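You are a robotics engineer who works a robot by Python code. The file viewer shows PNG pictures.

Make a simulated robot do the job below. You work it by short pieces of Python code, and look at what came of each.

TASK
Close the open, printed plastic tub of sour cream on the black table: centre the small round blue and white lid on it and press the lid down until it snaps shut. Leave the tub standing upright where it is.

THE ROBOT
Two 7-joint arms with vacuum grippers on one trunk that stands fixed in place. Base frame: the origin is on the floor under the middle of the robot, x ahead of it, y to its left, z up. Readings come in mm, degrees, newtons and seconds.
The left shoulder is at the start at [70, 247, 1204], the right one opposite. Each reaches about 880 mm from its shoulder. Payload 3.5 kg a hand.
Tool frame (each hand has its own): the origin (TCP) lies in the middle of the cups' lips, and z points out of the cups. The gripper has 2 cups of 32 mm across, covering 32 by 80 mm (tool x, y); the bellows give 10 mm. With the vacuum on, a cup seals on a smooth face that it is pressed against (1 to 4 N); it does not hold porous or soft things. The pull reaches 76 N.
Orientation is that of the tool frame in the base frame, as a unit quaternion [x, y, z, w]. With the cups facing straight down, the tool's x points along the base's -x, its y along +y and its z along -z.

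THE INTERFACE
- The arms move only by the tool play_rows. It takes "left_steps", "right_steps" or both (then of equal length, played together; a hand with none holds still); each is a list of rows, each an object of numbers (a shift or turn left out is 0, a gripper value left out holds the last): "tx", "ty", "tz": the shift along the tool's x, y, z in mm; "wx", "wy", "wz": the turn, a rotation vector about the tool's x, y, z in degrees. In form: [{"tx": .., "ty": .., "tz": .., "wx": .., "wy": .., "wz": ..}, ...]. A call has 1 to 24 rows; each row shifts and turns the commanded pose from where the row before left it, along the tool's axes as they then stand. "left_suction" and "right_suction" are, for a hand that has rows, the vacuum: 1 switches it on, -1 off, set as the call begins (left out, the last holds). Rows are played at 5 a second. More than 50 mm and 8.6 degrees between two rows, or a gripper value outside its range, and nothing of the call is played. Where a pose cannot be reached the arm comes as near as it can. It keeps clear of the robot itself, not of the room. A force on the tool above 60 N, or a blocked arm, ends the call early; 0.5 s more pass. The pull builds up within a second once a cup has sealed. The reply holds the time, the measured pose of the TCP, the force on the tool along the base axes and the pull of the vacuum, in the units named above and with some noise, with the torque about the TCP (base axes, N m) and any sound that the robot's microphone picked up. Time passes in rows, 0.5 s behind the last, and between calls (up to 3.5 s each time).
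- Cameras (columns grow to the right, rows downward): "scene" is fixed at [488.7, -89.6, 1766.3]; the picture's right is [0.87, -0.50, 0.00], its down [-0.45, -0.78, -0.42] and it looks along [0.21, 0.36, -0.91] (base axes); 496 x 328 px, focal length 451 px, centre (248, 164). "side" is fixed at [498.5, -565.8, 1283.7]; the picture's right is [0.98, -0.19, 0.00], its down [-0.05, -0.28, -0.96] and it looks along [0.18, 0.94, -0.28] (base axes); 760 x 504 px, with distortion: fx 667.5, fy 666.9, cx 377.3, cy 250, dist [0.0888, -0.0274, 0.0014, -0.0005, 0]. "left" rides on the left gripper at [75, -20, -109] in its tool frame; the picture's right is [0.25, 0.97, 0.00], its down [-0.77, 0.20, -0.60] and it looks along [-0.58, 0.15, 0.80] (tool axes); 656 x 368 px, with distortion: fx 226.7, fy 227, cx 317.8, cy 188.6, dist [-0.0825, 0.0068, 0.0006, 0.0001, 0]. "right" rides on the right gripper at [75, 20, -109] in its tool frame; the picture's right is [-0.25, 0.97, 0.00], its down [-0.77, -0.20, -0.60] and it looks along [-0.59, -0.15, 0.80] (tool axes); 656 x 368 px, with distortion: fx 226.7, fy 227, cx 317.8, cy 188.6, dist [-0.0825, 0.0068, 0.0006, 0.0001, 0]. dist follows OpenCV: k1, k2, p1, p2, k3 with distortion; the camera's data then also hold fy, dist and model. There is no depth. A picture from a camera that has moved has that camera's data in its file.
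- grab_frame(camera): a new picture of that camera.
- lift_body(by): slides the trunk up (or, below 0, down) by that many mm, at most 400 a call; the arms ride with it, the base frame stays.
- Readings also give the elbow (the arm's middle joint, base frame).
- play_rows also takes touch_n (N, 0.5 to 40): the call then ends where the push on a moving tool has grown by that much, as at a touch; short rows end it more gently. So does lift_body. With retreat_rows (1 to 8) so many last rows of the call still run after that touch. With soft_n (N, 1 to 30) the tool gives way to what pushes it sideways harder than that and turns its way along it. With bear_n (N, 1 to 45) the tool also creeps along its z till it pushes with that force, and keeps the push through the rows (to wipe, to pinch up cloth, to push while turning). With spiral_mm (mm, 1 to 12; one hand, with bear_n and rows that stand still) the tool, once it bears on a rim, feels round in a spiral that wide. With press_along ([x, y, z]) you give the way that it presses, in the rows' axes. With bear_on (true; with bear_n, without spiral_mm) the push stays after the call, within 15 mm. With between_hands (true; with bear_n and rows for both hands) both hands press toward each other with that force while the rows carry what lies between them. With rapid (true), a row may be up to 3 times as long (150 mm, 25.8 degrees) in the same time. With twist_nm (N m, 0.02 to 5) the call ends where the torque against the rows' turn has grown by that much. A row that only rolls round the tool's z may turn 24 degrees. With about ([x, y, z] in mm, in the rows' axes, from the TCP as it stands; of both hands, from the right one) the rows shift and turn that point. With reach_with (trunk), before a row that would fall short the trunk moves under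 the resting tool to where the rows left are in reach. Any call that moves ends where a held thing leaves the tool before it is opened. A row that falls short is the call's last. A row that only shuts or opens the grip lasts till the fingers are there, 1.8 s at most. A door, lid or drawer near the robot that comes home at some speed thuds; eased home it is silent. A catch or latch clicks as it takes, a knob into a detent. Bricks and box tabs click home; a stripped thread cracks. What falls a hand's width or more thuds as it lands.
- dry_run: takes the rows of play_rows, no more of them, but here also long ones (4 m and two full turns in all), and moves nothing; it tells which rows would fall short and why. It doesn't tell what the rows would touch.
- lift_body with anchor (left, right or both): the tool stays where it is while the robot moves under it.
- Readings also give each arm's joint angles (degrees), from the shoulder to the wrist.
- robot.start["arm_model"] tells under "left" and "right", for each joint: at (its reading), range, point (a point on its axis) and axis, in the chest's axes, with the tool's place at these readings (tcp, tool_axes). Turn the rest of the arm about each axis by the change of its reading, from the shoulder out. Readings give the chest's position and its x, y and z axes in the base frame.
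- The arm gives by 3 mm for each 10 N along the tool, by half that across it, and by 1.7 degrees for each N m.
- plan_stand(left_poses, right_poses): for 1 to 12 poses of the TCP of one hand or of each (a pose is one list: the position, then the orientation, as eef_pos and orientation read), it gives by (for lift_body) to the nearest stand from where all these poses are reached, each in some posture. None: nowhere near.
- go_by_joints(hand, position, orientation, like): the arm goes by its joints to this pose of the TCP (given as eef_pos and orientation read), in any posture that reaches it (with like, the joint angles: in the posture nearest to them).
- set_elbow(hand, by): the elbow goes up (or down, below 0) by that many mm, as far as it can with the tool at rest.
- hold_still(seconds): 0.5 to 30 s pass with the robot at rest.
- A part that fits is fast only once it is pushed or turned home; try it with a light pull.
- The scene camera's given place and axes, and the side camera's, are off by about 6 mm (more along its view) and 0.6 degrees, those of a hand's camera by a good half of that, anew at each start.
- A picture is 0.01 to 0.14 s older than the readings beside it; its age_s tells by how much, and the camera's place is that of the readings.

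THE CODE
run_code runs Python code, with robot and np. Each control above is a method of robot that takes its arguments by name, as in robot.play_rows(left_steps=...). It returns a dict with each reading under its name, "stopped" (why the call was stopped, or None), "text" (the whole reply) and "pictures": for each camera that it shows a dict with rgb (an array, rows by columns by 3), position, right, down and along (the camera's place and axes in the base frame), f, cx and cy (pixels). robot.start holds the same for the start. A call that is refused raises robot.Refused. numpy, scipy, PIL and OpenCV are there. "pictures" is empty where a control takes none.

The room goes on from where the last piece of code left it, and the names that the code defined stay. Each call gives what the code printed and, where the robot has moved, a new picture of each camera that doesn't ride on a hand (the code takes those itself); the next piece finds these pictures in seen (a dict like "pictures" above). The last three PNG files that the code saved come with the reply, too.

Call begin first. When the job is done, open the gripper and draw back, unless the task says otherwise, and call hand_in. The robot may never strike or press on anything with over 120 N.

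Request:
begin()

```text
The code runs in /workdir/runs/start0.
time_s: 0.0
left_eef_pos: [551.4, 314.0, 1152.0]
left_orientation: [0.0, 1.0, 0.0, -0.001]
left_wrist_force: [-0.2, -0.3, 0.2]
left_moment: [0.01, 0.02, 0.01]
left_pull: 0.0
left_joint angles: [151.1, -1.8, -15.7, 96.3, -16.0, -55.1, 0.2]
left_elbow: [266.2, 246.4, 1504.3]
right_eef_pos: [453.2, -72.5, 1191.9]
right_orientation: [0.001, 1.0, 0.002, 0.0]
right_wrist_force: [-1.5, -0.1, -0.1]
right_moment: [0.0, 0.01, -0.02]
right_pull: 0.0
right_joint angles: [152.5, 9.0, 50.6, 105.8, 46.7, -52.5, 5.5]
right_elbow: [252.4, -278.2, 1513.9]
trunk travel left (down, up): [-700.0, 140.0]
chest position: [0.3, 1.0, 1204.1]
chest axes: [[1.0, 0.0, -0.0001], [0.0, 1.0, 0.0], [0.0001, 0.0, 1.0]]
at 0 s; pictures: scene, side
```

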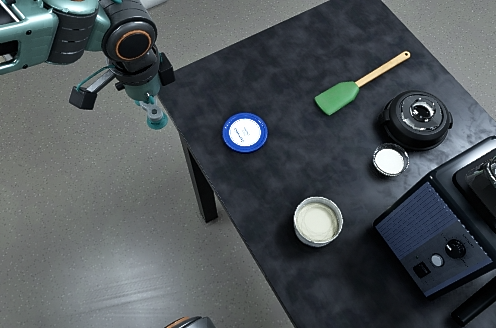

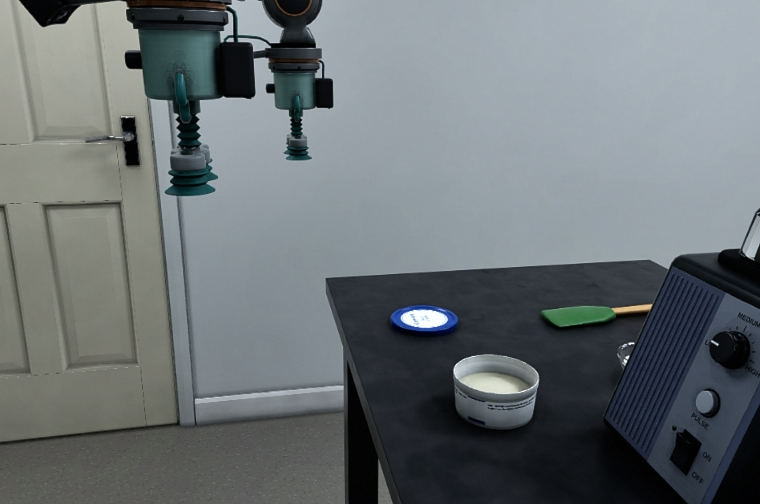

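```python
import numpy as np, cv2
from PIL import Image
print(robot.start.keys())
for k,v in robot.start['pictures'].items():
    print(k,{a:b for a,b in v.items() if a!='rgb'})
print(robot.start['arm_model'])
P={}
for c in ['left','right','side','scene']:
    r=robot.grab_frame(camera=c)
    P[c]=r['pictures'][c]
    print({a:b for a,b in P[c].items() if a!='rgb'})
def save(p,name,s=2,box=None):
    im=Image.fromarray(p['rgb'] if isinstance(p,dict) else p)
    if box: im=im.crop(box)
    im=im.resize((int(im.width*s),int(im.height*s)),Image.BICUBIC); im.save(name)
save(P['left'],'l.png');save(P['right'],'r.png');save(P['scene'],'sc.png',3)
```

```text
dict_keys(['stopped', 'text', 'time_s', 'left_eef_pos', 'left_orientation', 'left_wrist_force', 'left_moment', 'left_pull', 'left_joint angles', 'left_elbow', 'right_eef_pos', 'right_orientation', 'right_wrist_force', 'right_moment', 'right_pull', 'right_joint angles', 'right_elbow', 'trunk travel left (down, up)', 'chest position', 'chest axes', 'pictures', 'arm_model'])
scene {'position': array([ 488.7,  -89.6, 1766.3]), 'right': array([ 0.8652, -0.5014,  0.    ]), 'down': array([-0.4546, -0.7846, -0.4216]), 'along': array([ 0.2114,  0.3648, -0.9068]), 'f': 450.6, 'cx': 248.0, 'cy': 164.0, 'age_s': 0.116}
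right {'position': array([ 378.4,  -51.8, 1300.7]), 'right': array([2.540e-01, 9.672e-01, 8.000e-04]), 'down': array([ 0.7723, -0.2033,  0.6019]), 'along': array([ 0.5823, -0.1523, -0.7986]), 'f': 226.7, 'cx': 317.8, 'cy': 188.6, 'fy': 227.0, 'dist': array([-0.0825,  0.0068,  0.0006,  0.0001,  0.    ]), 'model': 'radial', 'age_s': 0.134}
left {'position': array([ 476.8,  294.3, 1260.9]), 'right': array([-0.2526,  0.9676,  0.0014]), 'down': array([0.7712, 0.2004, 0.6042]), 'along': array([ 0.5844,  0.1536, -0.7968]), 'f': 226.7, 'cx': 317.8, 'cy': 188.6, 'fy': 227.0, 'dist': array([-0.0825,  0.0068,  0.0006,  0.0001,  0.    ]), 'model': 'radial', 'age_s': 0.125}
side {'position': array([ 498.5, -565.8, 1283.7]), 'right': array([ 0.9817, -0.1903,  0.    ]), 'down': array([-0.0541, -0.2792, -0.9587]), 'along': array([ 0.1824,  0.9412, -0.2844]), 'f': 667.5, 'cx': 377.3, 'cy': 250.0, 'fy': 666.9, 'dist': array([ 0.0888, -0.0274,  0.0014, -0.0005,  0.    ]), 'model': 'radial', 'age_s': 0.135}
{'left': {'at': [151.11, -1.83, -15.73, 96.29, -16.0, -55.06, 0.2], 'range': [[-66.0, 170.0], [-23.0, 147.0], [-147.0, 147.0], [2.0, 144.0], [-84.0, 84.0], [-115.0, 115.0], [-172.0, 172.0]], 'point': [[69.8, 174.1, 0.1], [69.8, 246.7, 0.1], [121.6, 243.2, 93.9], [268.6, 243.7, 298.5], [488.4, 313.5, 183.1], [552.1, 313.2, 138.6], [552.1, 313.3, 83.6]], 'axis': [[0.0, -1.0, 0.0], [-0.8756, 0.0, 0.483], [-0.4827, 0.0319, -0.8752], [-0.2226, 0.962, 0.1579], [0.5726, -0.0021, 0.8199], [-0.0036, -1.0, 0.0], [-0.0001, 0.0, 1.0]], 'slides': [False, False, False, False, False, False, False], 'tcp': [552.2, 313.3, -51.4], 'tool_axes': [[-1.0, 0.0, -0.0001], [0.0, 1.0, 0.0], [0.0001, 0.0, -1.0]]}, 'right': {'at': [152.52, 9.0, 50.62, 105.83, 46.7, -52.46, 5.54], 'range': [[-66.0, 170.0], [-23.0, 147.0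], [-147.0, 147.0], [2.0, 144.0], [-84.0, 84.0], [-115.0, 115.0], [-172.0, 172.0]], 'point': [[69.8, -174.3, 0.1], [69.8, -246.8, 0.1], [118.6, -263.5, 94.0], [251.8, -279.0, 307.4], [391.3, -78.2, 225.1], [452.6, -72.2, 177.8], [452.5, -72.1, 122.8]], 'axis': [[0.0, -1.0, 0.0], [0.8873, 0.0, -0.4613], [0.4556, -0.1565, 0.8763], [-0.64, 0.6266, 0.4447], [-0.6071, -0.0576, -0.7926], [0.0961, -0.9954, -0.0012], [-0.0007, 0.0012, -1.0]], 'slides': [False, False, False, False, False, False, False], 'tcp': [452.4, -72.0, -12.2], 'tool_axes': [[-1.0, 0.0005, 0.0007], [0.0005, 1.0, 0.0012], [-0.0007, 0.0012, -1.0]]}}
{'position': array([ 476.8,  294.3, 1260.9]), 'right': array([-0.2526,  0.9676,  0.0014]), 'down': array([0.7712, 0.2004, 0.6042]), 'along': array([ 0.5844,  0.1536, -0.7968]), 'f': 226.7, 'cx': 317.8, 'cy': 188.6, 'fy': 227.0, 'dist': array([-0.0825,  0.0068,  0.0006,  0.0001,  0.    ]), 'model': 'radial', 'age_s': 0.125}
{'position': array([ 378.4,  -51.8, 1300.7]), 'right': array([2.540e-01, 9.672e-01, 8.000e-04]), 'down': array([ 0.7723, -0.2033,  0.6019]), 'along': array([ 0.5823, -0.1523, -0.7986]), 'f': 226.7, 'cx': 317.8, 'cy': 188.6, 'fy': 227.0, 'dist': array([-0.0825,  0.0068,  0.0006,  0.0001,  0.    ]), 'model': 'radial', 'age_s': 0.134}
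{'position': array([ 498.5, -565.8, 1283.7]), 'right': array([ 0.9817, -0.1903,  0.    ]), 'down': array([-0.0541, -0.2792, -0.9587]), 'along': array([ 0.1824,  0.9412, -0.2844]), 'f': 667.5, 'cx': 377.3, 'cy': 250.0, 'fy': 666.9, 'dist': array([ 0.0888, -0.0274,  0.0014, -0.0005,  0.    ]), 'model': 'radial', 'age_s': 0.135}
{'position': array([ 488.7,  -89.6, 1766.3]), 'right': array([ 0.8652, -0.5014,  0.    ]), 'down': array([-0.4546, -0.7846, -0.4216]), 'along': array([ 0.2114,  0.3648, -0.9068]), 'f': 450.6, 'cx': 248.0, 'cy': 164.0, 'age_s': 0.116}
at 0 s; pictures: l.png, r.png, sc.png
```

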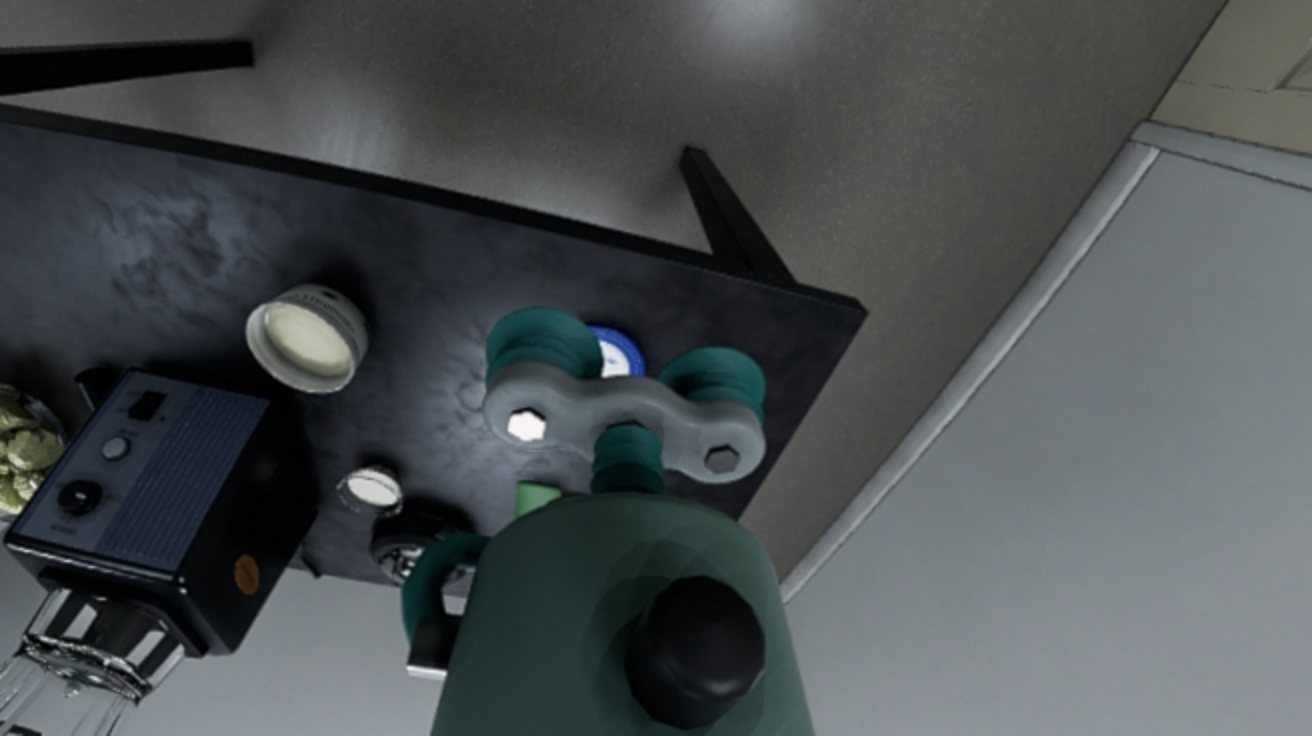

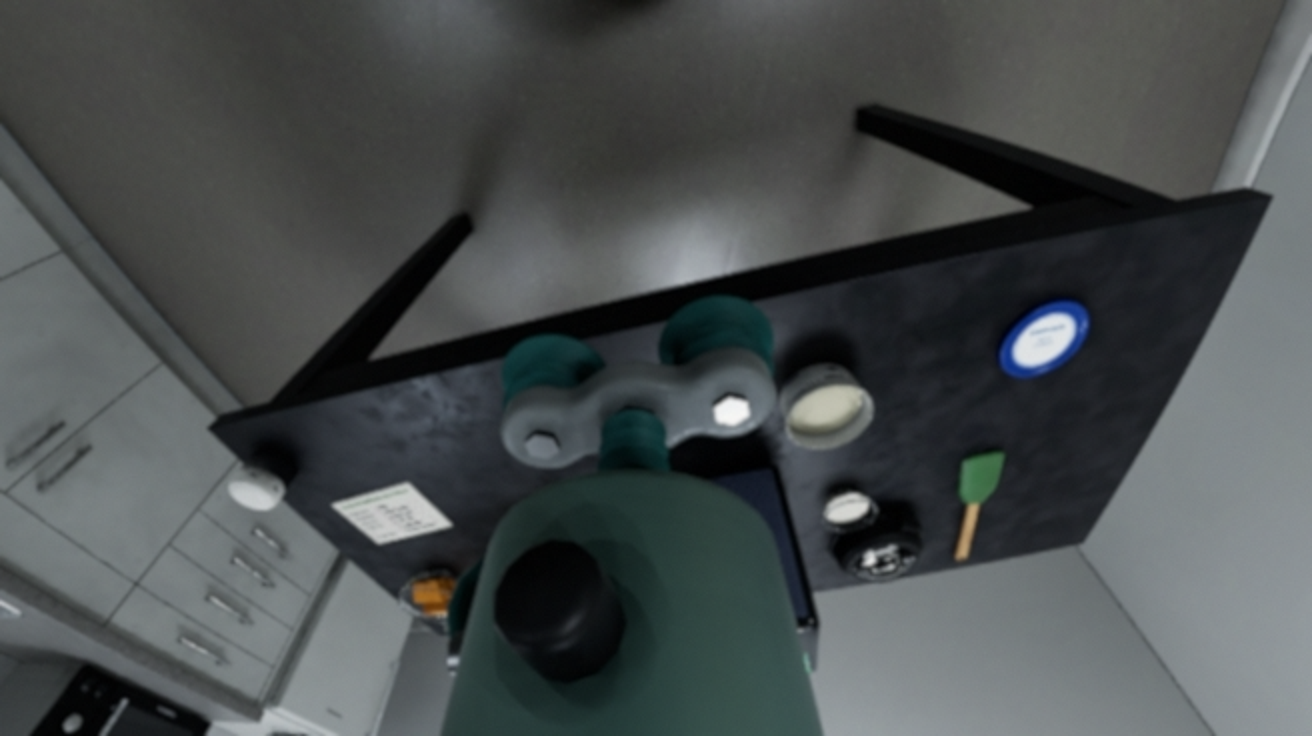

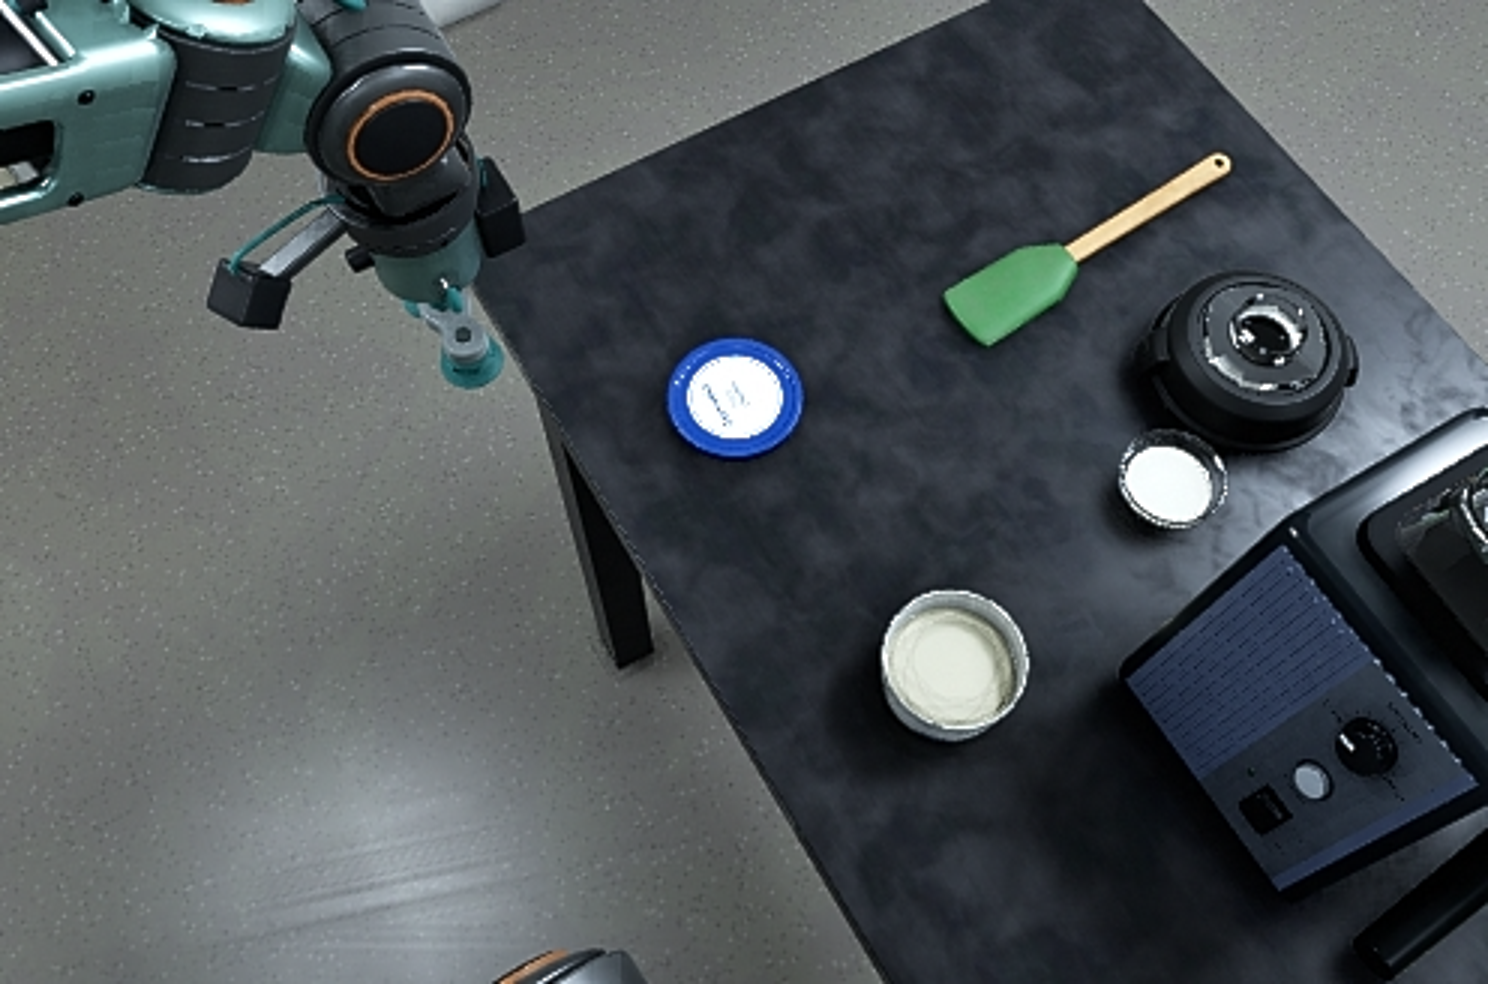

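```python
from scipy.spatial.transform import Rotation as Rot
from scipy.optimize import least_squares
def Kd(p):
    K=np.array([[p['f'],0,p['cx']],[0,p.get('fy',p['f']),p['cy']],[0,0,1.]])
    return K,np.array(p.get('dist',np.zeros(5)),float)
def Rm(p): return np.array([p['right'],p['down'],p['along']],float)
def ray(p,uv):
    K,d=Kd(p)
    uv=np.array(uv,float).reshape(-1,1,2)
    n=cv2.undistortPointsIter(uv,K,d,None,None,(cv2.TERM_CRITERIA_COUNT|cv2.TERM_CRITERIA_EPS,100,1e-9)).reshape(-1,2)
    v=np.c_[n,np.ones(len(n))]@Rm(p)
    return v/np.linalg.norm(v,axis=1,keepdims=True)
def proj(p,X):
    K,d=Kd(p)
    X=np.array(X,float).reshape(-1,3)
    c=(X-p['position'])@Rm(p).T
    return cv2.projectPoints(c,np.zeros(3),np.zeros(3),K,d)[0].reshape(-1,2)
def onz(p,uv,z):
    v=ray(p,uv); o=np.array(p['position'])
    return o+v*((z-o[2])/v[:,2:3])
def tri(obs):
    A=np.zeros((3,3));b=np.zeros(3)
    for p,uv in obs:
        v=ray(p,uv)[0];M=np.eye(3)-np.outer(v,v);A+=M;b+=M@p['position']
    X=np.linalg.solve(A,b)
    return X,[np.round(proj(p,X)[0]-uv,1) for p,uv in obs]
print('lid',tri([(P['scene'],(245,132.5)),(P['side'],(424.5,318)),(P['right'],(522,169.5))]))
print('tub',tri([(P['scene'],(318.3,220)),(P['side'],(496,373.5)),(P['right'],(413.5,207)),(P['left'],(150.5,173.5))]))
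save(P['side'],'s.png',6,(370,280,570,440))
save(P['scene'],'sc.png',6,(200,100,360,260))
```

```text
lid (array([731.97978703, 324.25590052, 904.12382456]), [array([ 4.4, -1.4]), array([-6.7,  1.5]), array([0.6, 0.2])])
tub (array([745.51045008,  67.67262555, 943.03055876]), [array([5. , 0.2]), array([-7.8,  0.5]), array([1., 2.]), array([ 1.8, -2.2])])
at 0 s; pictures: s.png, sc.png
```

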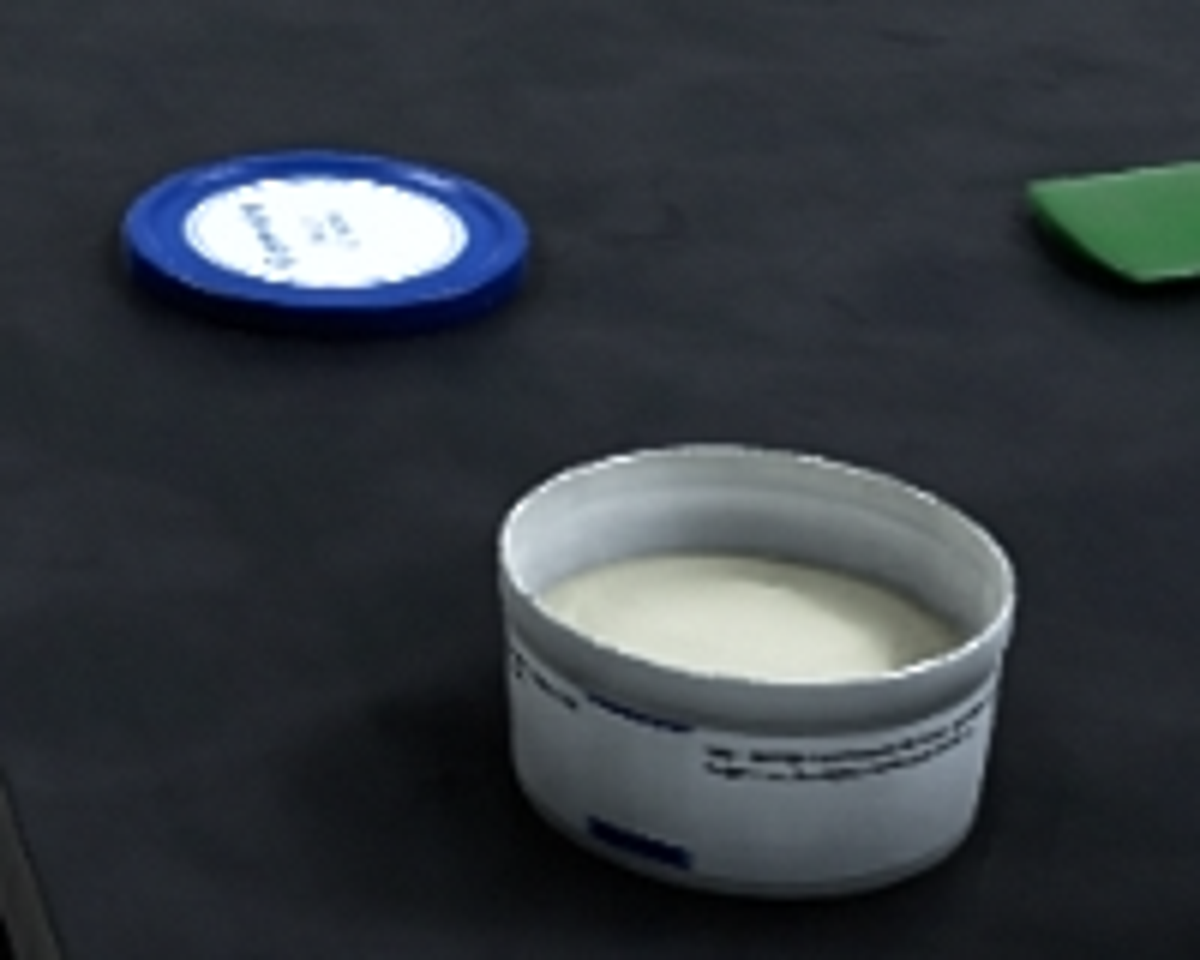

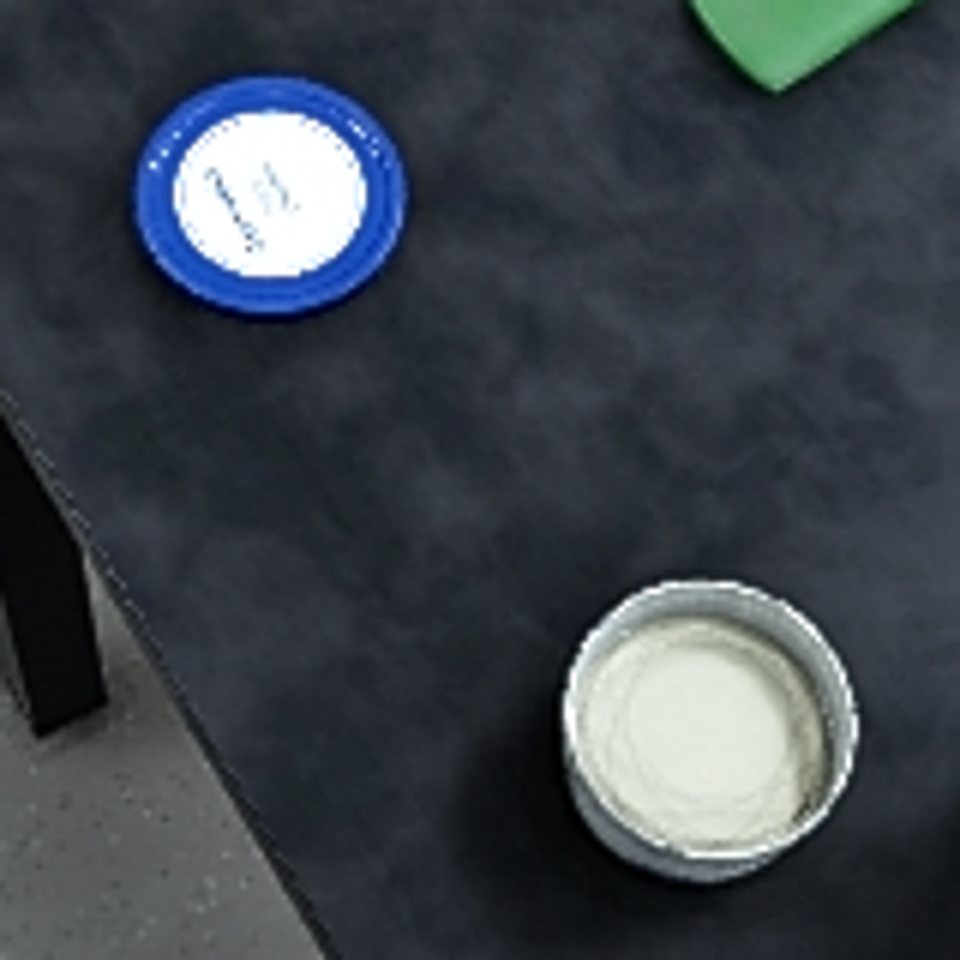

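```python
q0=[0,1,0,0]
for pos in [(732,324,904),(745,68,943),(745,68,1000),(735,68,943),(755,68,943)]:
    try:
        r=robot.plan_stand(left_poses=[list(pos)+q0]); print(pos,r['text'])
    except Exception as e: print(pos,'ref',e)
st=robot.start
def rowsto(cur_p,cur_R,p,R,step=40,astep=7,n=None):
    dp=np.array(p,float)-cur_p
    rv=(cur_R.inv()*R).as_rotvec()
    if n is None: n=max(1,int(np.ceil(np.linalg.norm(dp)/step)),int(np.ceil(np.degrees(np.linalg.norm(rv))/astep)))
    rows=[];Rc=cur_R
    for i in range(n):
        t=Rc.inv().apply(dp/n);w=np.degrees(rv/n)
        rows.append(dict(tx=float(t[0]),ty=float(t[1]),tz=float(t[2]),wx=float(w[0]),wy=float(w[1]),wz=float(w[2])))
        Rc=Rc*Rot.from_rotvec(rv/n)
    return rows
R0=Rot.from_quat(q0)
cp=np.array(st['left_eef_pos']);cR=Rot.from_quat(st['left_orientation'])
for pos in [(732,324,904),(745,68,943)]:
    r=robot.dry_run(left_steps=rowsto(cp,cR,pos,R0)); print(r['text'])
```

```text
(732, 324, 904) by: None
(745, 68, 943) by: None
(745, 68, 1000) by: None
(735, 68, 943) by: None
(755, 68, 943) by: None
every row is in reach
left hand would fall short: row 10 (row 10: the arm is stretched; short by 14.0 mm and 0.0 degrees; no clear posture reaches the last pose from here; it does with the tool turned by [0.0, -30.0, 0.0] degrees about the base axes; with reach_with the robot looks for a place from which the rows are in reach)
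at 0 s; pictures: scene, side
```

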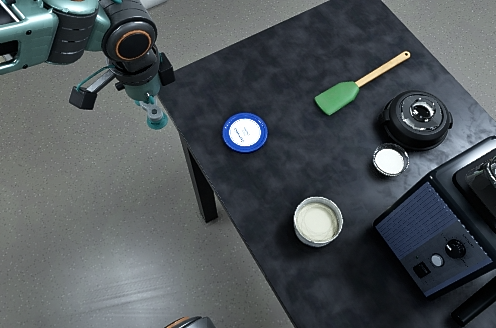

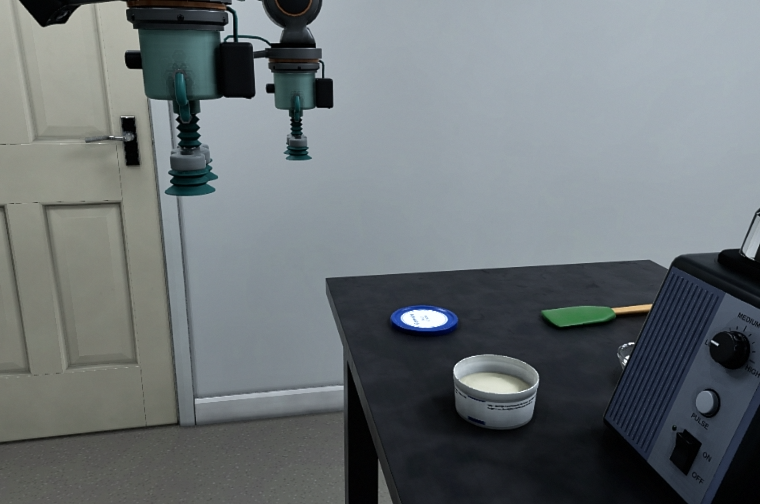

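```python
print(robot.plan_stand(left_poses=[[650,300,950]+q0]))
last=robot.start
def pose(r=None,h='left'):
    r=r or last
    return np.array(r[h+'_eef_pos'],float),Rot.from_quat(r[h+'_orientation'])
def Ryaw(yaw,tilt=(0,0,0)): return Rot.from_rotvec(np.radians(tilt))*Rot.from_euler('z',yaw,degrees=True)*R0
def brief(r,h='left'):
    p,R=pose(r,h)
    print('t',r['time_s'],'pos',p,'rot',np.round(np.degrees((R*R0.inv()).as_rotvec()),2),'F',r[h+'_wrist_force'],'M',r[h+'_moment'],'pull',r[h+'_pull'],'stop',r['stopped'],'chest',r['chest position'],'J',r[h+'_joint angles'])
def move(p,R,h='left',step=30,astep=6,check=True,**kw):
    global last
    cp,cR=pose(last,h)
    rows=rowsto(cp,cR,p,R,step,astep)
    assert len(rows)<=24
    if check:
        d=robot.dry_run(**{h+'_steps':rows})
        if 'every row is in reach' not in d['text']:
            print('NOT MOVED',d['text']); return None
    last=robot.play_rows(**{h+'_steps':rows},**kw)
    brief(last,h)
    return last
shots=[]
def shot(h='left',n=1,keep=True):
    global last
    last=robot.hold_still(seconds=0.6)
    p=robot.grab_frame(camera=h)['pictures'][h]
    p['tcp'],p['R']=pose(last,h);p['h']=h;p['J']=last[h+'_joint angles']
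    if keep: shots.append(p)
    return p
move((690,200,1030),Ryaw(0))
p=shot();save(p,'a.png')
move((700,140,1000),Ryaw(0))
p=shot();save(p,'b.png')
print(last['text'])
```

```text
{'stopped': None, 'text': 'by: 0.0', 'by': 0.0, 'pictures': {}}
t 2.2 pos [ 691.7  198.6 1030.7] rot [0.   0.11 0.  ] F [0.3, -0.3, -1.0] M [0.01, -0.03, 0.01] pull 0.1 stop None chest [0.3, -0.9, 1204.1] J [121.3, -5.3, -3.0, 61.8, -10.5, -59.2, 12.0]
t 4.0 pos [ 698.9  141.3 1002.5] rot [0.   0.11 0.  ] F [0.7, -0.1, -0.4] M [-0.02, 0.01, 0.01] pull 0.1 stop None chest [-1.1, 0.3, 1205.5] J [116.4, -9.5, 0.2, 56.1, -8.1, -59.8, 15.6]
time_s: 4.6
left_eef_pos: [698.9, 141.5, 1002.7]
left_orientation: [0.0, 1.0, 0.0, -0.001]
left_wrist_force: [0.5, -0.5, -0.2]
left_mean force: [-0.15, 0.13, 0.04]
left_moment: [0.01, -0.04, 0.02]
left_pull: 0.1
left_joint angles: [116.4, -9.5, 0.2, 56.1, -8.1, -59.7, 15.6]
left_elbow: [398.7, 188.1, 1332.3]
right_eef_pos: [453.3, -72.4, 1191.8]
right_orientation: [0.001, 1.0, 0.002, 0.0]
right_wrist_force: [-0.7, -0.1, -0.1]
right_mean force: [-0.26, 0.11, -0.17]
right_moment: [0.0, 0.02, -0.02]
right_pull: 0.0
right_joint angles: [152.5, 9.0, 50.6, 105.8, 46.7, -52.5, 5.5]
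right_elbow: [252.4, -278.2, 1513.9]
trunk travel left (down, up): [-700.0, 140.0]
chest position: [-1.2, 0.3, 1205.5]
chest axes: [[1.0, 0.0, -0.0001], [0.0, 1.0, -0.0001], [0.0001, 0.0001, 1.0]]
at 5 s; pictures: scene, side, a.png, b.png
```

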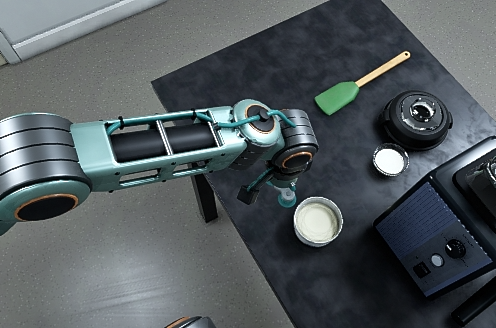

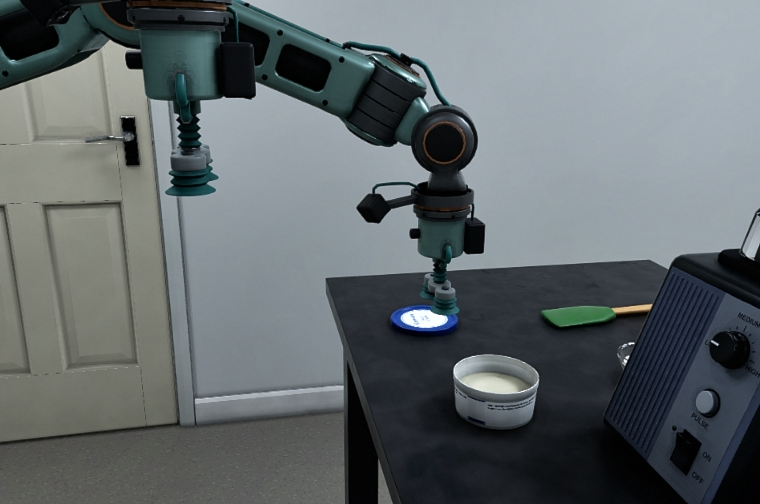

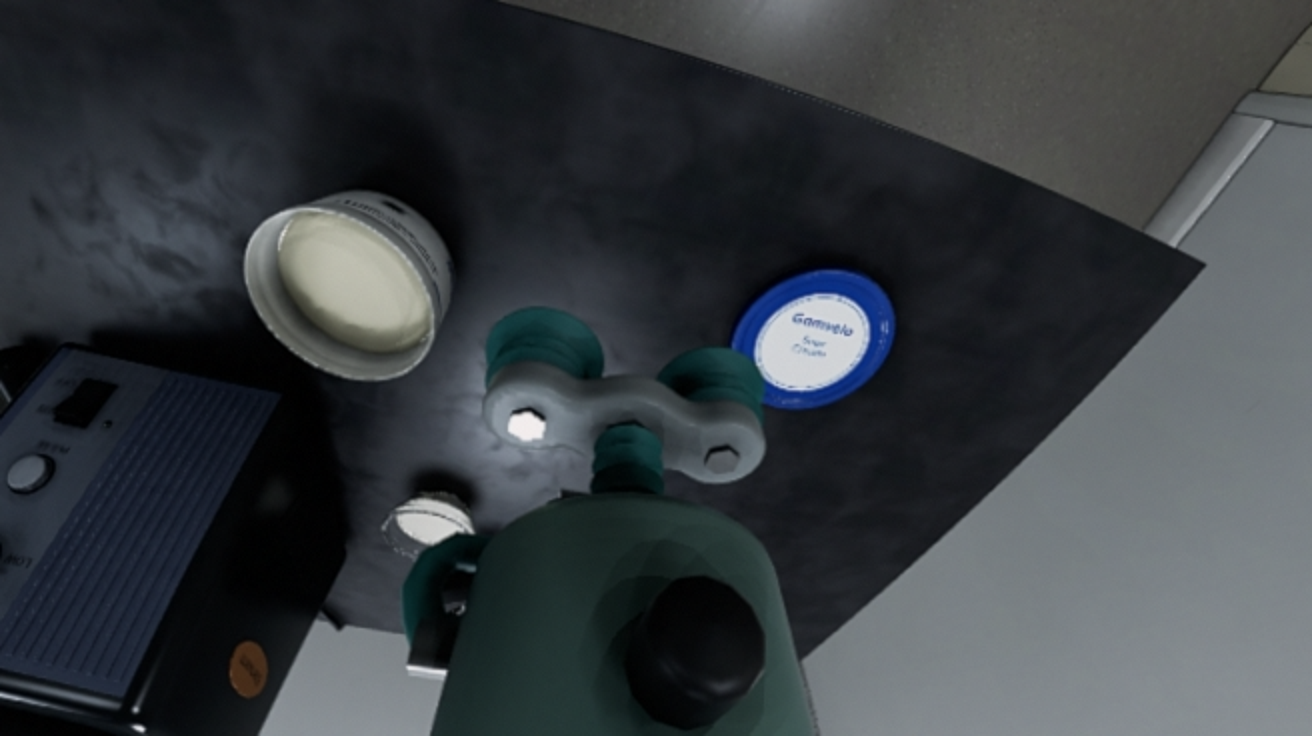

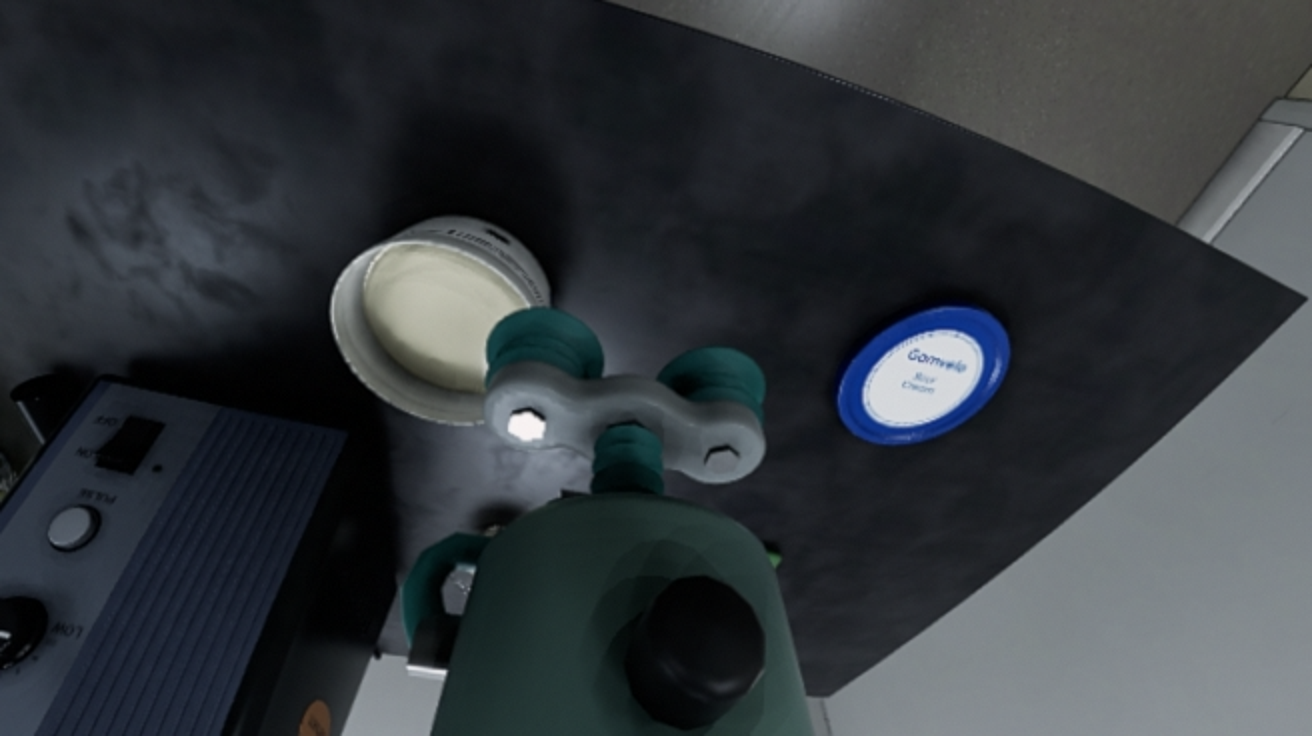

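```python
print('blender corners',onz(P['scene'],[(373,224),(430,298)],897))
ims=[]
for pos,yaw in [((720,170,1000),-45),((720,170,1010),-90),((725,200,1010),-135)]:
    if move(pos,Ryaw(yaw)) is None: break
    p=shot();ims.append(p['rgb'])
    print(last['left_eef_pos'],last['chest position'])
save(np.vstack(ims),'a.png',1.5)
```

```text
blender corners [[ 841.57050238   19.84458937  897.        ]
 [ 847.19974399 -149.43315571  897.        ]]
t 6.7 pos [721.5 168.1 998.5] rot [  0.12  -0.24 -44.77] F [0.4, 0.2, -0.1] M [0.02, 0.01, 0.01] pull 0.0 stop None chest [-1.1, 0.2, 1205.5] J [110.5, -7.9, -9.4, 45.3, -26.2, -62.7, -17.1]
[721.5, 168.1, 998.3] [-1.1, 0.2, 1205.5]
t 9.3 pos [ 718.3  172.9 1010.2] rot [  0.13  -0.13 -90.49] F [0.1, 0.2, 0.1] M [-0.02, 0.01, 0.01] pull 0.0 stop None chest [-1.1, 0.2, 1205.5] J [108.7, -7.7, -17.3, 39.5, -44.9, -62.9, -47.3]
[718.4, 172.9, 1010.2] [-1.1, 0.2, 1205.5]
t 12.0 pos [ 725.2  198.7 1010.7] rot [   0.15    0.29 -134.97] F [-0.1, 0.2, 0.2] M [0.02, 0.0, -0.01] pull 0.0 stop None chest [0.1, -0.0, 1204.2] J [101.6, -2.0, -17.4, 23.5, -57.7, -69.5, -80.7]
[725.3, 198.9, 1010.8] [0.2, -0.0, 1204.2]
at 13 s; pictures: scene, side, a.png
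```

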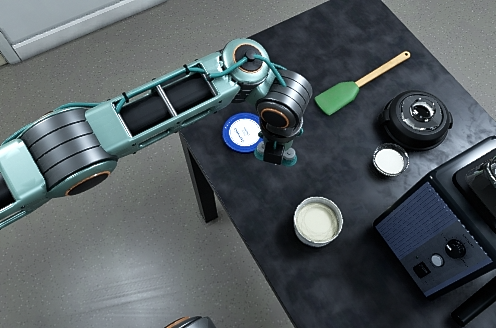

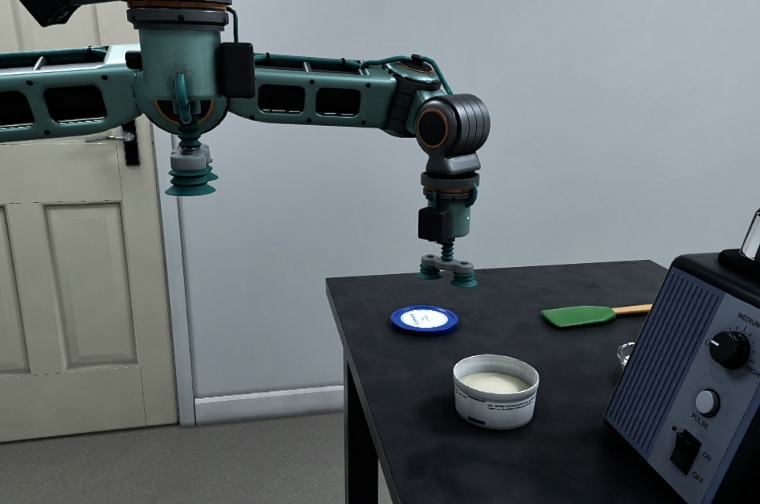

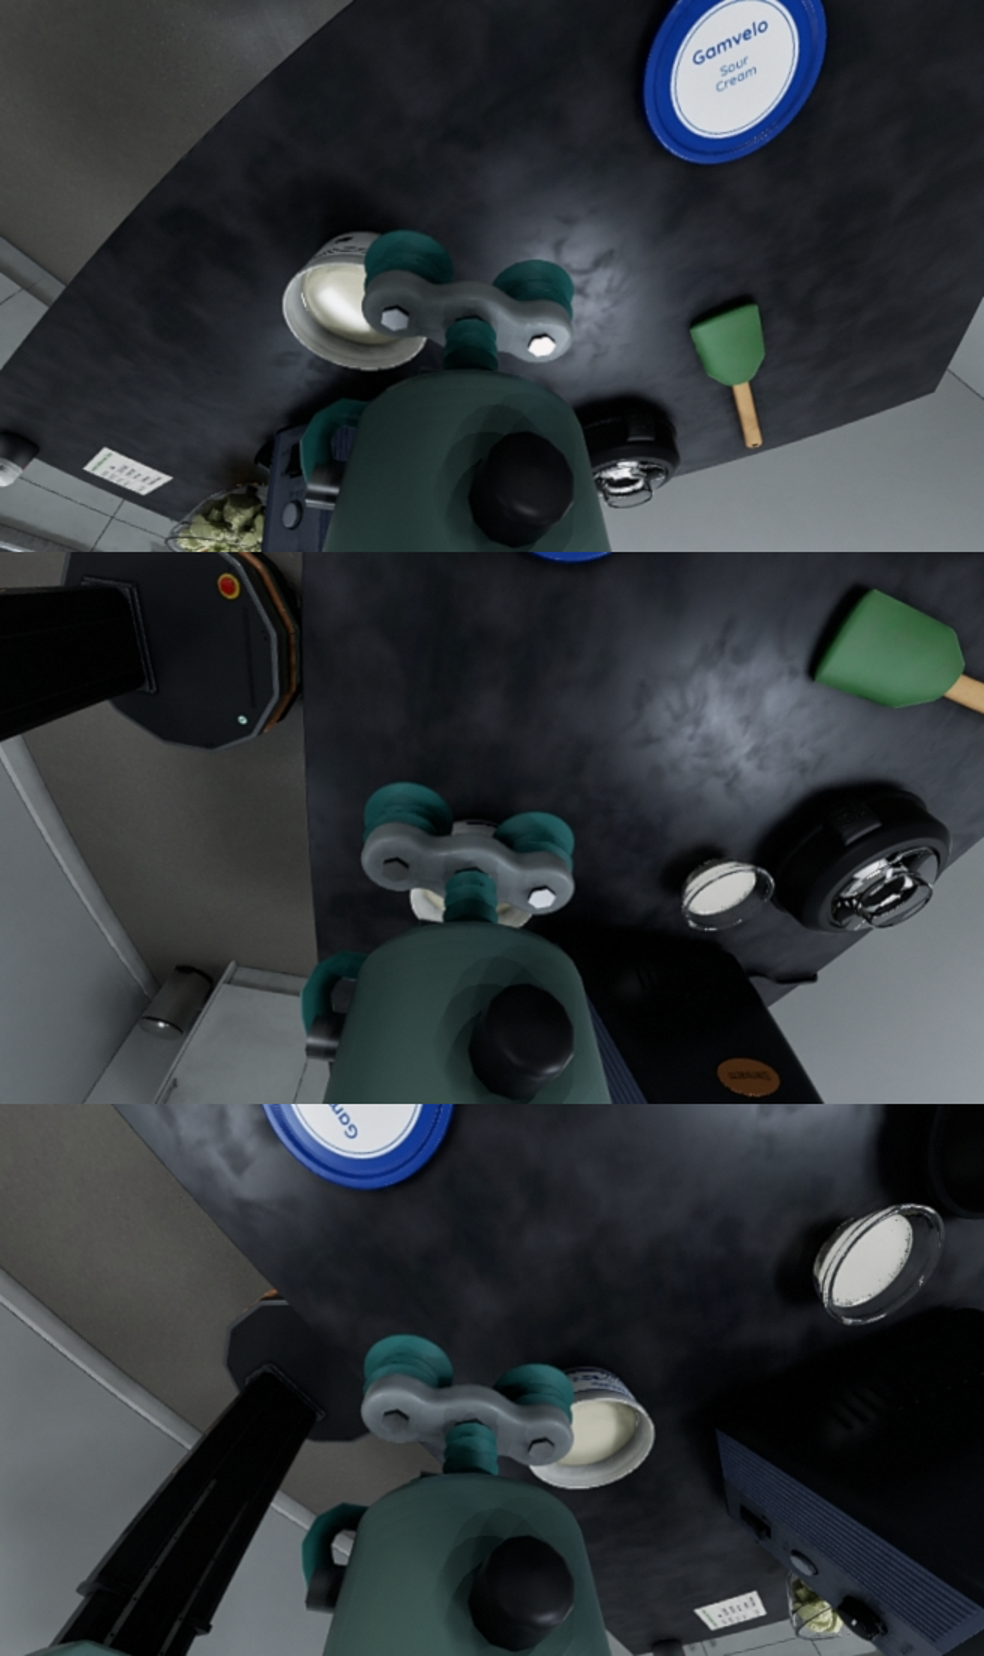

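```python
AM=robot.start['arm_model']
def fk(q,h='left',pts=False):
    m=AM[h];R=np.eye(3);t=np.zeros(3);out=[]
    for i in range(7):
        a=np.array(m['axis'][i]);a=a/np.linalg.norm(a);c=np.array(m['point'][i])
        out.append(R@c+t)
        Ri=Rot.from_rotvec(a*np.radians(q[i]-m['at'][i])).as_matrix()
        t=t+R@(c-Ri@c);R=R@Ri
    T=R@np.array(m['tcp'])+t; A=R@np.array(m['tool_axes']).T
    return (T,A,out) if pts else (T,A)
for s in shots:
    T,A=fk(s['J']);print(np.round(T+[0,0,1204]-s['tcp'],1),np.round(np.degrees((Rot.from_matrix(A)*s['R'].inv()).as_rotvec()),2))
from scipy.optimize import minimize
for h,y in [('left',68),('right',68)]:
  rng=np.array(AM[h]['range'])
  res=[]
  for k in range(12):
    x0=np.array(shots[1]['J'])+np.random.randn(7)*20;x0=np.clip(x0,rng[:,0],rng[:,1])
    cons={'type':'eq','fun':lambda q:np.r_[(fk(q,h)[0][1]-y)/100,fk(q,h)[1][:2,2]]}
    r=minimize(lambda q:-fk(q,h)[0][0]/10,x0,constraints=[cons],bounds=rng,method='SLSQP',options=dict(maxiter=300))
    T,A=fk(r.x,h)
    if A[2,2]<0: res.append((T[0],T,r.x))
  res.sort(key=lambda a:-a[0])
  for a in res[:3]: print(h,np.round(a[1],1),np.round(a[2],1))
```

```text
[0.1 0.5 0.4] [-0.03 -0.2  -0.02]
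[ 0.7 -0.6  0.2] [-0.05 -0.15 -0.02]
[-0.7  0.3 -1. ] [0.04 0.11 0.01]
[-0.3 -0.9 -0.4] [-0.02  0.13  0.02]
[ 0.1 -0.2  0.9] [-0.01 -0.07  0.15]
left [ 740.2   68.  -189.9] [ 95.1 -14.9   1.3  10.3  -0.  -84.7  -0.5]
left [ 740.2   68.  -189.9] [ 95.1 -14.9   1.3  10.3  -0.  -84.7  -3.6]
left [ 740.2   68.  -189.9] [ 95.1 -14.8   1.3  10.3  -0.4 -84.7   7.8]
right [ 663.7   68.  -100.6] [104.8 -23.    6.5  12.9 -39.  -90.9   1.7]
right [ 663.7   68.  -100.6] [104.8 -23.    6.5  12.9 -39.  -90.9   2.1]
right [ 663.7   68.  -100.6] [104.8 -23.    6.5  12.9 -39.1 -90.9  11.9]
at 13 s; pictures: none, as the robot has not moved
```

```python
ims=[]
for pos,yaw in [((715,310,1005),-135),((720,320,990),-70),((725,324,985),0),((715,320,990),70)]:
    if move(pos,Ryaw(yaw)) is None: break
    p=shot();ims.append(p['rgb'])
    print(last['left_eef_pos'],last['chest position'])
save(np.vstack([np.hstack(ims[:2]),np.hstack(ims[2:])]),'a.png',1.3)
```

```text
t 13.9 pos [ 716.   307.8 1004.5] rot [  -0.44    0.   -134.97] F [-0.8, 0.2, -0.4] M [0.0, 0.03, 0.04] pull 0.1 stop None chest [0.3, -0.5, 1203.7] J [101.2, 7.2, -23.7, 23.1, -64.8, -65.7, -84.2]
[715.9, 307.9, 1004.4] [0.3, -0.1, 1203.7]
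t 17.2 pos [719.8 321.9 990.7] rot [ -0.12   0.12 -69.64] F [-0.4, 0.3, 0.3] M [0.0, -0.03, 0.0] pull 0.1 stop None chest [0.2, 0.2, 1203.7] J [107.0, 4.6, -21.0, 39.5, -42.6, -61.8, -41.5]
[719.4, 321.1, 991.0] [0.2, 0.1, 1203.7]
t 20.6 pos [723.6 324.7 982.2] rot [-0.23  0.    0.34] F [0.1, -1.1, -0.4] M [0.05, 0.01, 0.01] pull 0.0 stop None chest [0.4, 0.3, 1203.7] J [109.7, 5.8, -7.7, 45.9, -12.2, -63.2, 3.1]
[723.6, 324.7, 982.4] [0.3, 0.2, 1203.7]
t 24.1 pos [715.4 319.9 990.3] rot [ 0.    0.12 69.89] F [0.5, -0.8, 0.0] M [-0.06, 0.0, 0.0] pull 0.0 stop None chest [0.2, -0.0, 1203.7] J [112.2, 7.6, 6.4, 49.9, 18.3, -61.2, 49.2]
[715.5, 320.1, 990.4] [0.2, -0.0, 1203.7]
at 25 s; pictures: scene, side, a.png
```

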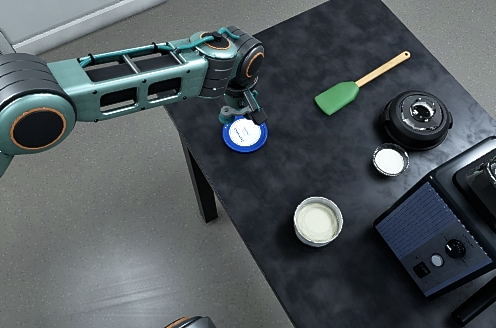

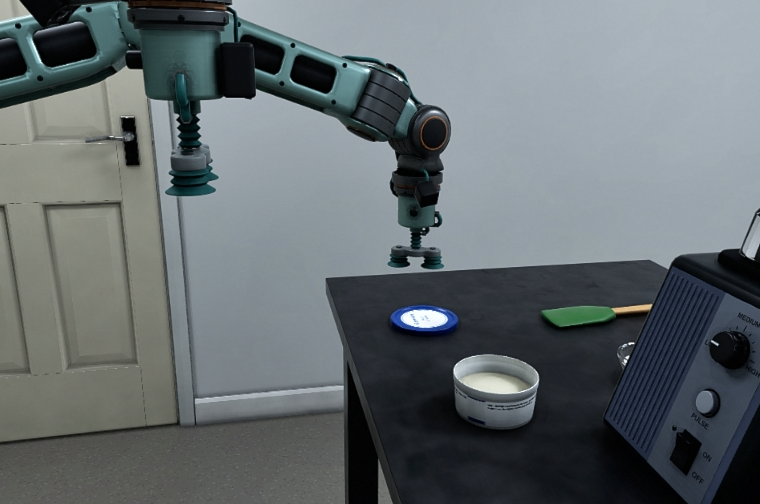

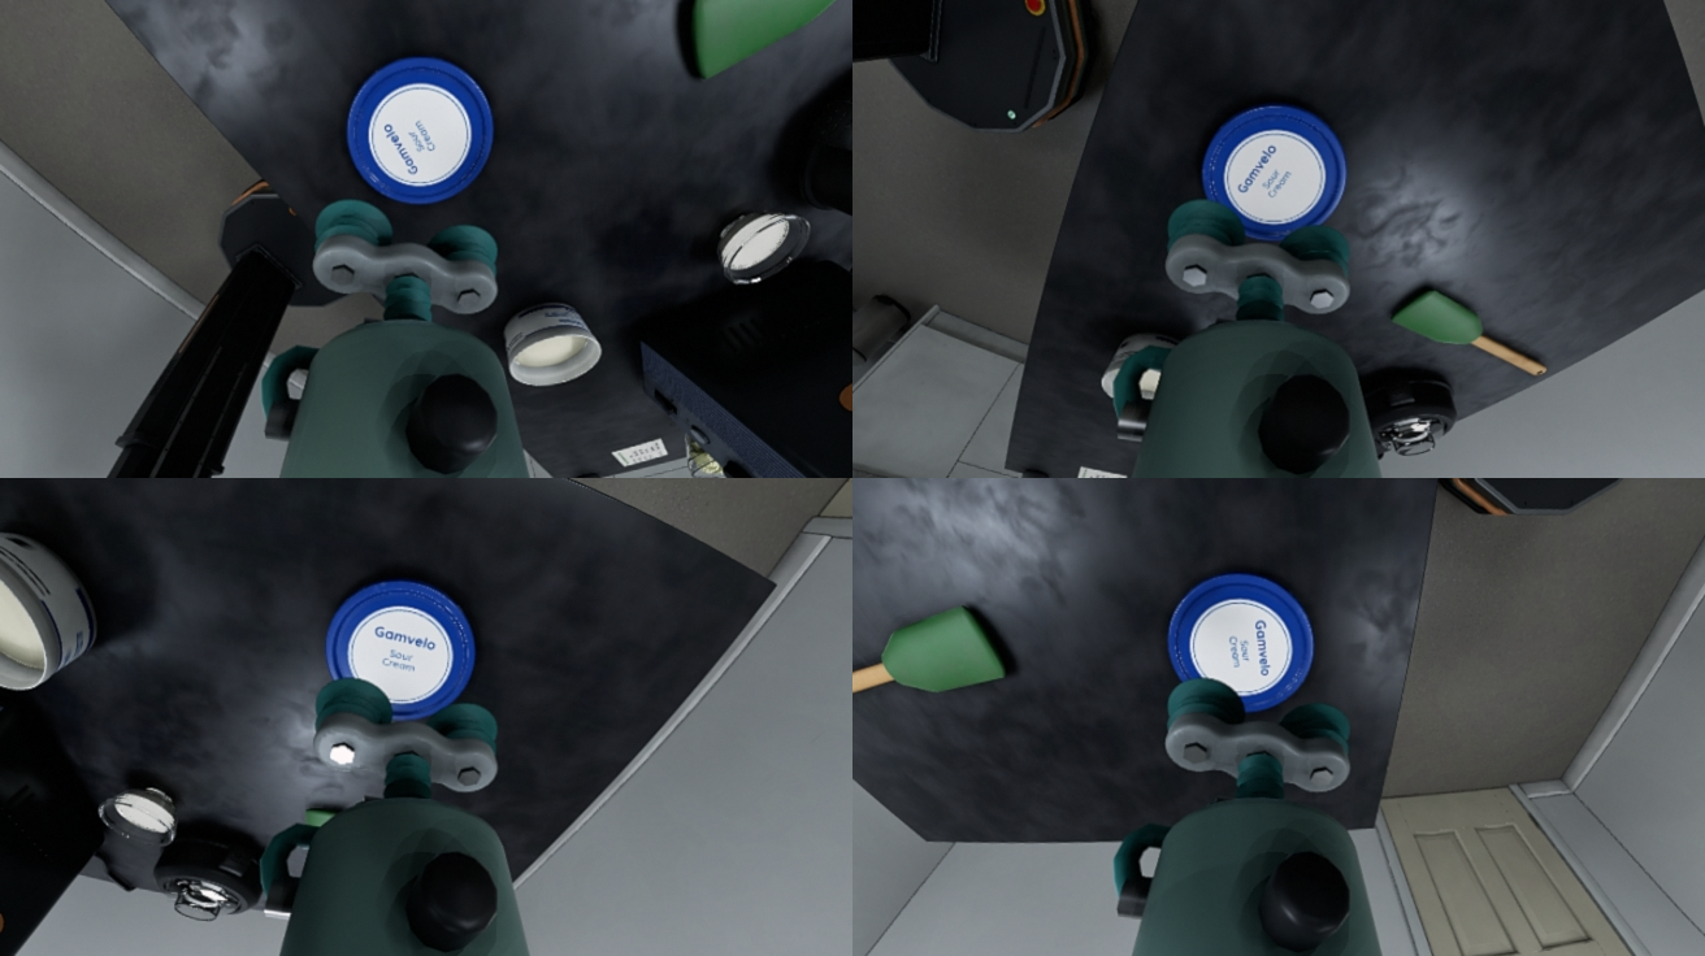

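```python
ims=[]
for pos,yaw in [((700,210,1020),70),((700,110,1040),50),((710,80,1040),0),((705,70,1040),-50),((705,70,1050),-100)]:
    if move(pos,Ryaw(yaw)) is None: break
    p=shot();ims.append(p['rgb'])
    print(last['left_eef_pos'],last['chest position'])
while len(ims)<6: ims.append(ims[0]*0)
save(np.vstack([np.hstack(ims[:2]),np.hstack(ims[2:4]),np.hstack(ims[4:6])]),'a.png',1.3)
```

```text
t 26.0 pos [ 700.9  211.1 1020.5] rot [-0.12  0.12 69.89] F [-0.4, -0.7, -0.6] M [0.0, -0.02, 0.02] pull 0.0 stop None chest [-0.1, 0.6, 1202.3] J [117.8, 0.0, 13.1, 56.8, 23.0, -59.6, 55.9]
[700.8, 211.0, 1020.5] [-0.2, 0.3, 1202.3]
t 28.0 pos [ 699.6  109.1 1037.5] rot [ 0.24 -0.12 50.16] F [-1.4, -0.5, 0.4] M [0.0, -0.04, -0.02] pull 0.0 stop None chest [-0.2, 0.5, 1202.3] J [117.7, -9.7, 13.5, 52.2, 18.1, -64.2, 48.7]
[699.7, 109.2, 1037.4] [-0.2, 0.3, 1202.3]
t 30.9 pos [ 710.1   80.4 1041.4] rot [ 0.    0.11 -0.23] F [-0.6, 0.3, 0.0] M [0.01, -0.01, 0.03] pull 0.0 stop None chest [-0.7, -0.7, 1202.9] J [114.9, -13.4, 4.8, 44.7, -3.1, -69.6, 16.9]
[710.2, 80.5, 1041.6] [-0.7, -0.7, 1202.9]
t 33.7 pos [ 704.    68.4 1041.1] rot [  0.     0.12 -49.9 ] F [0.0, -0.2, 0.0] M [-0.01, 0.01, -0.01] pull 0.1 stop None chest [-0.6, -0.8, 1202.9] J [114.0, -14.9, -2.8, 43.0, -24.2, -68.8, -14.5]
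[704.0, 68.4, 1041.1] [-0.7, -0.7, 1202.9]
t 36.5 pos [ 706.5   70.9 1050.1] rot [   0.26    0.13 -100.14] F [-0.6, -0.3, 0.0] M [0.02, -0.01, -0.03] pull 0.1 stop None chest [0.8, -1.0, 1204.7] J [108.6, -13.5, -9.5, 31.0, -47.3, -72.1, -44.5]
[706.4, 71.0, 1049.7] [0.8, -1.0, 1204.7]
at 37 s; pictures: scene, side, a.png
```

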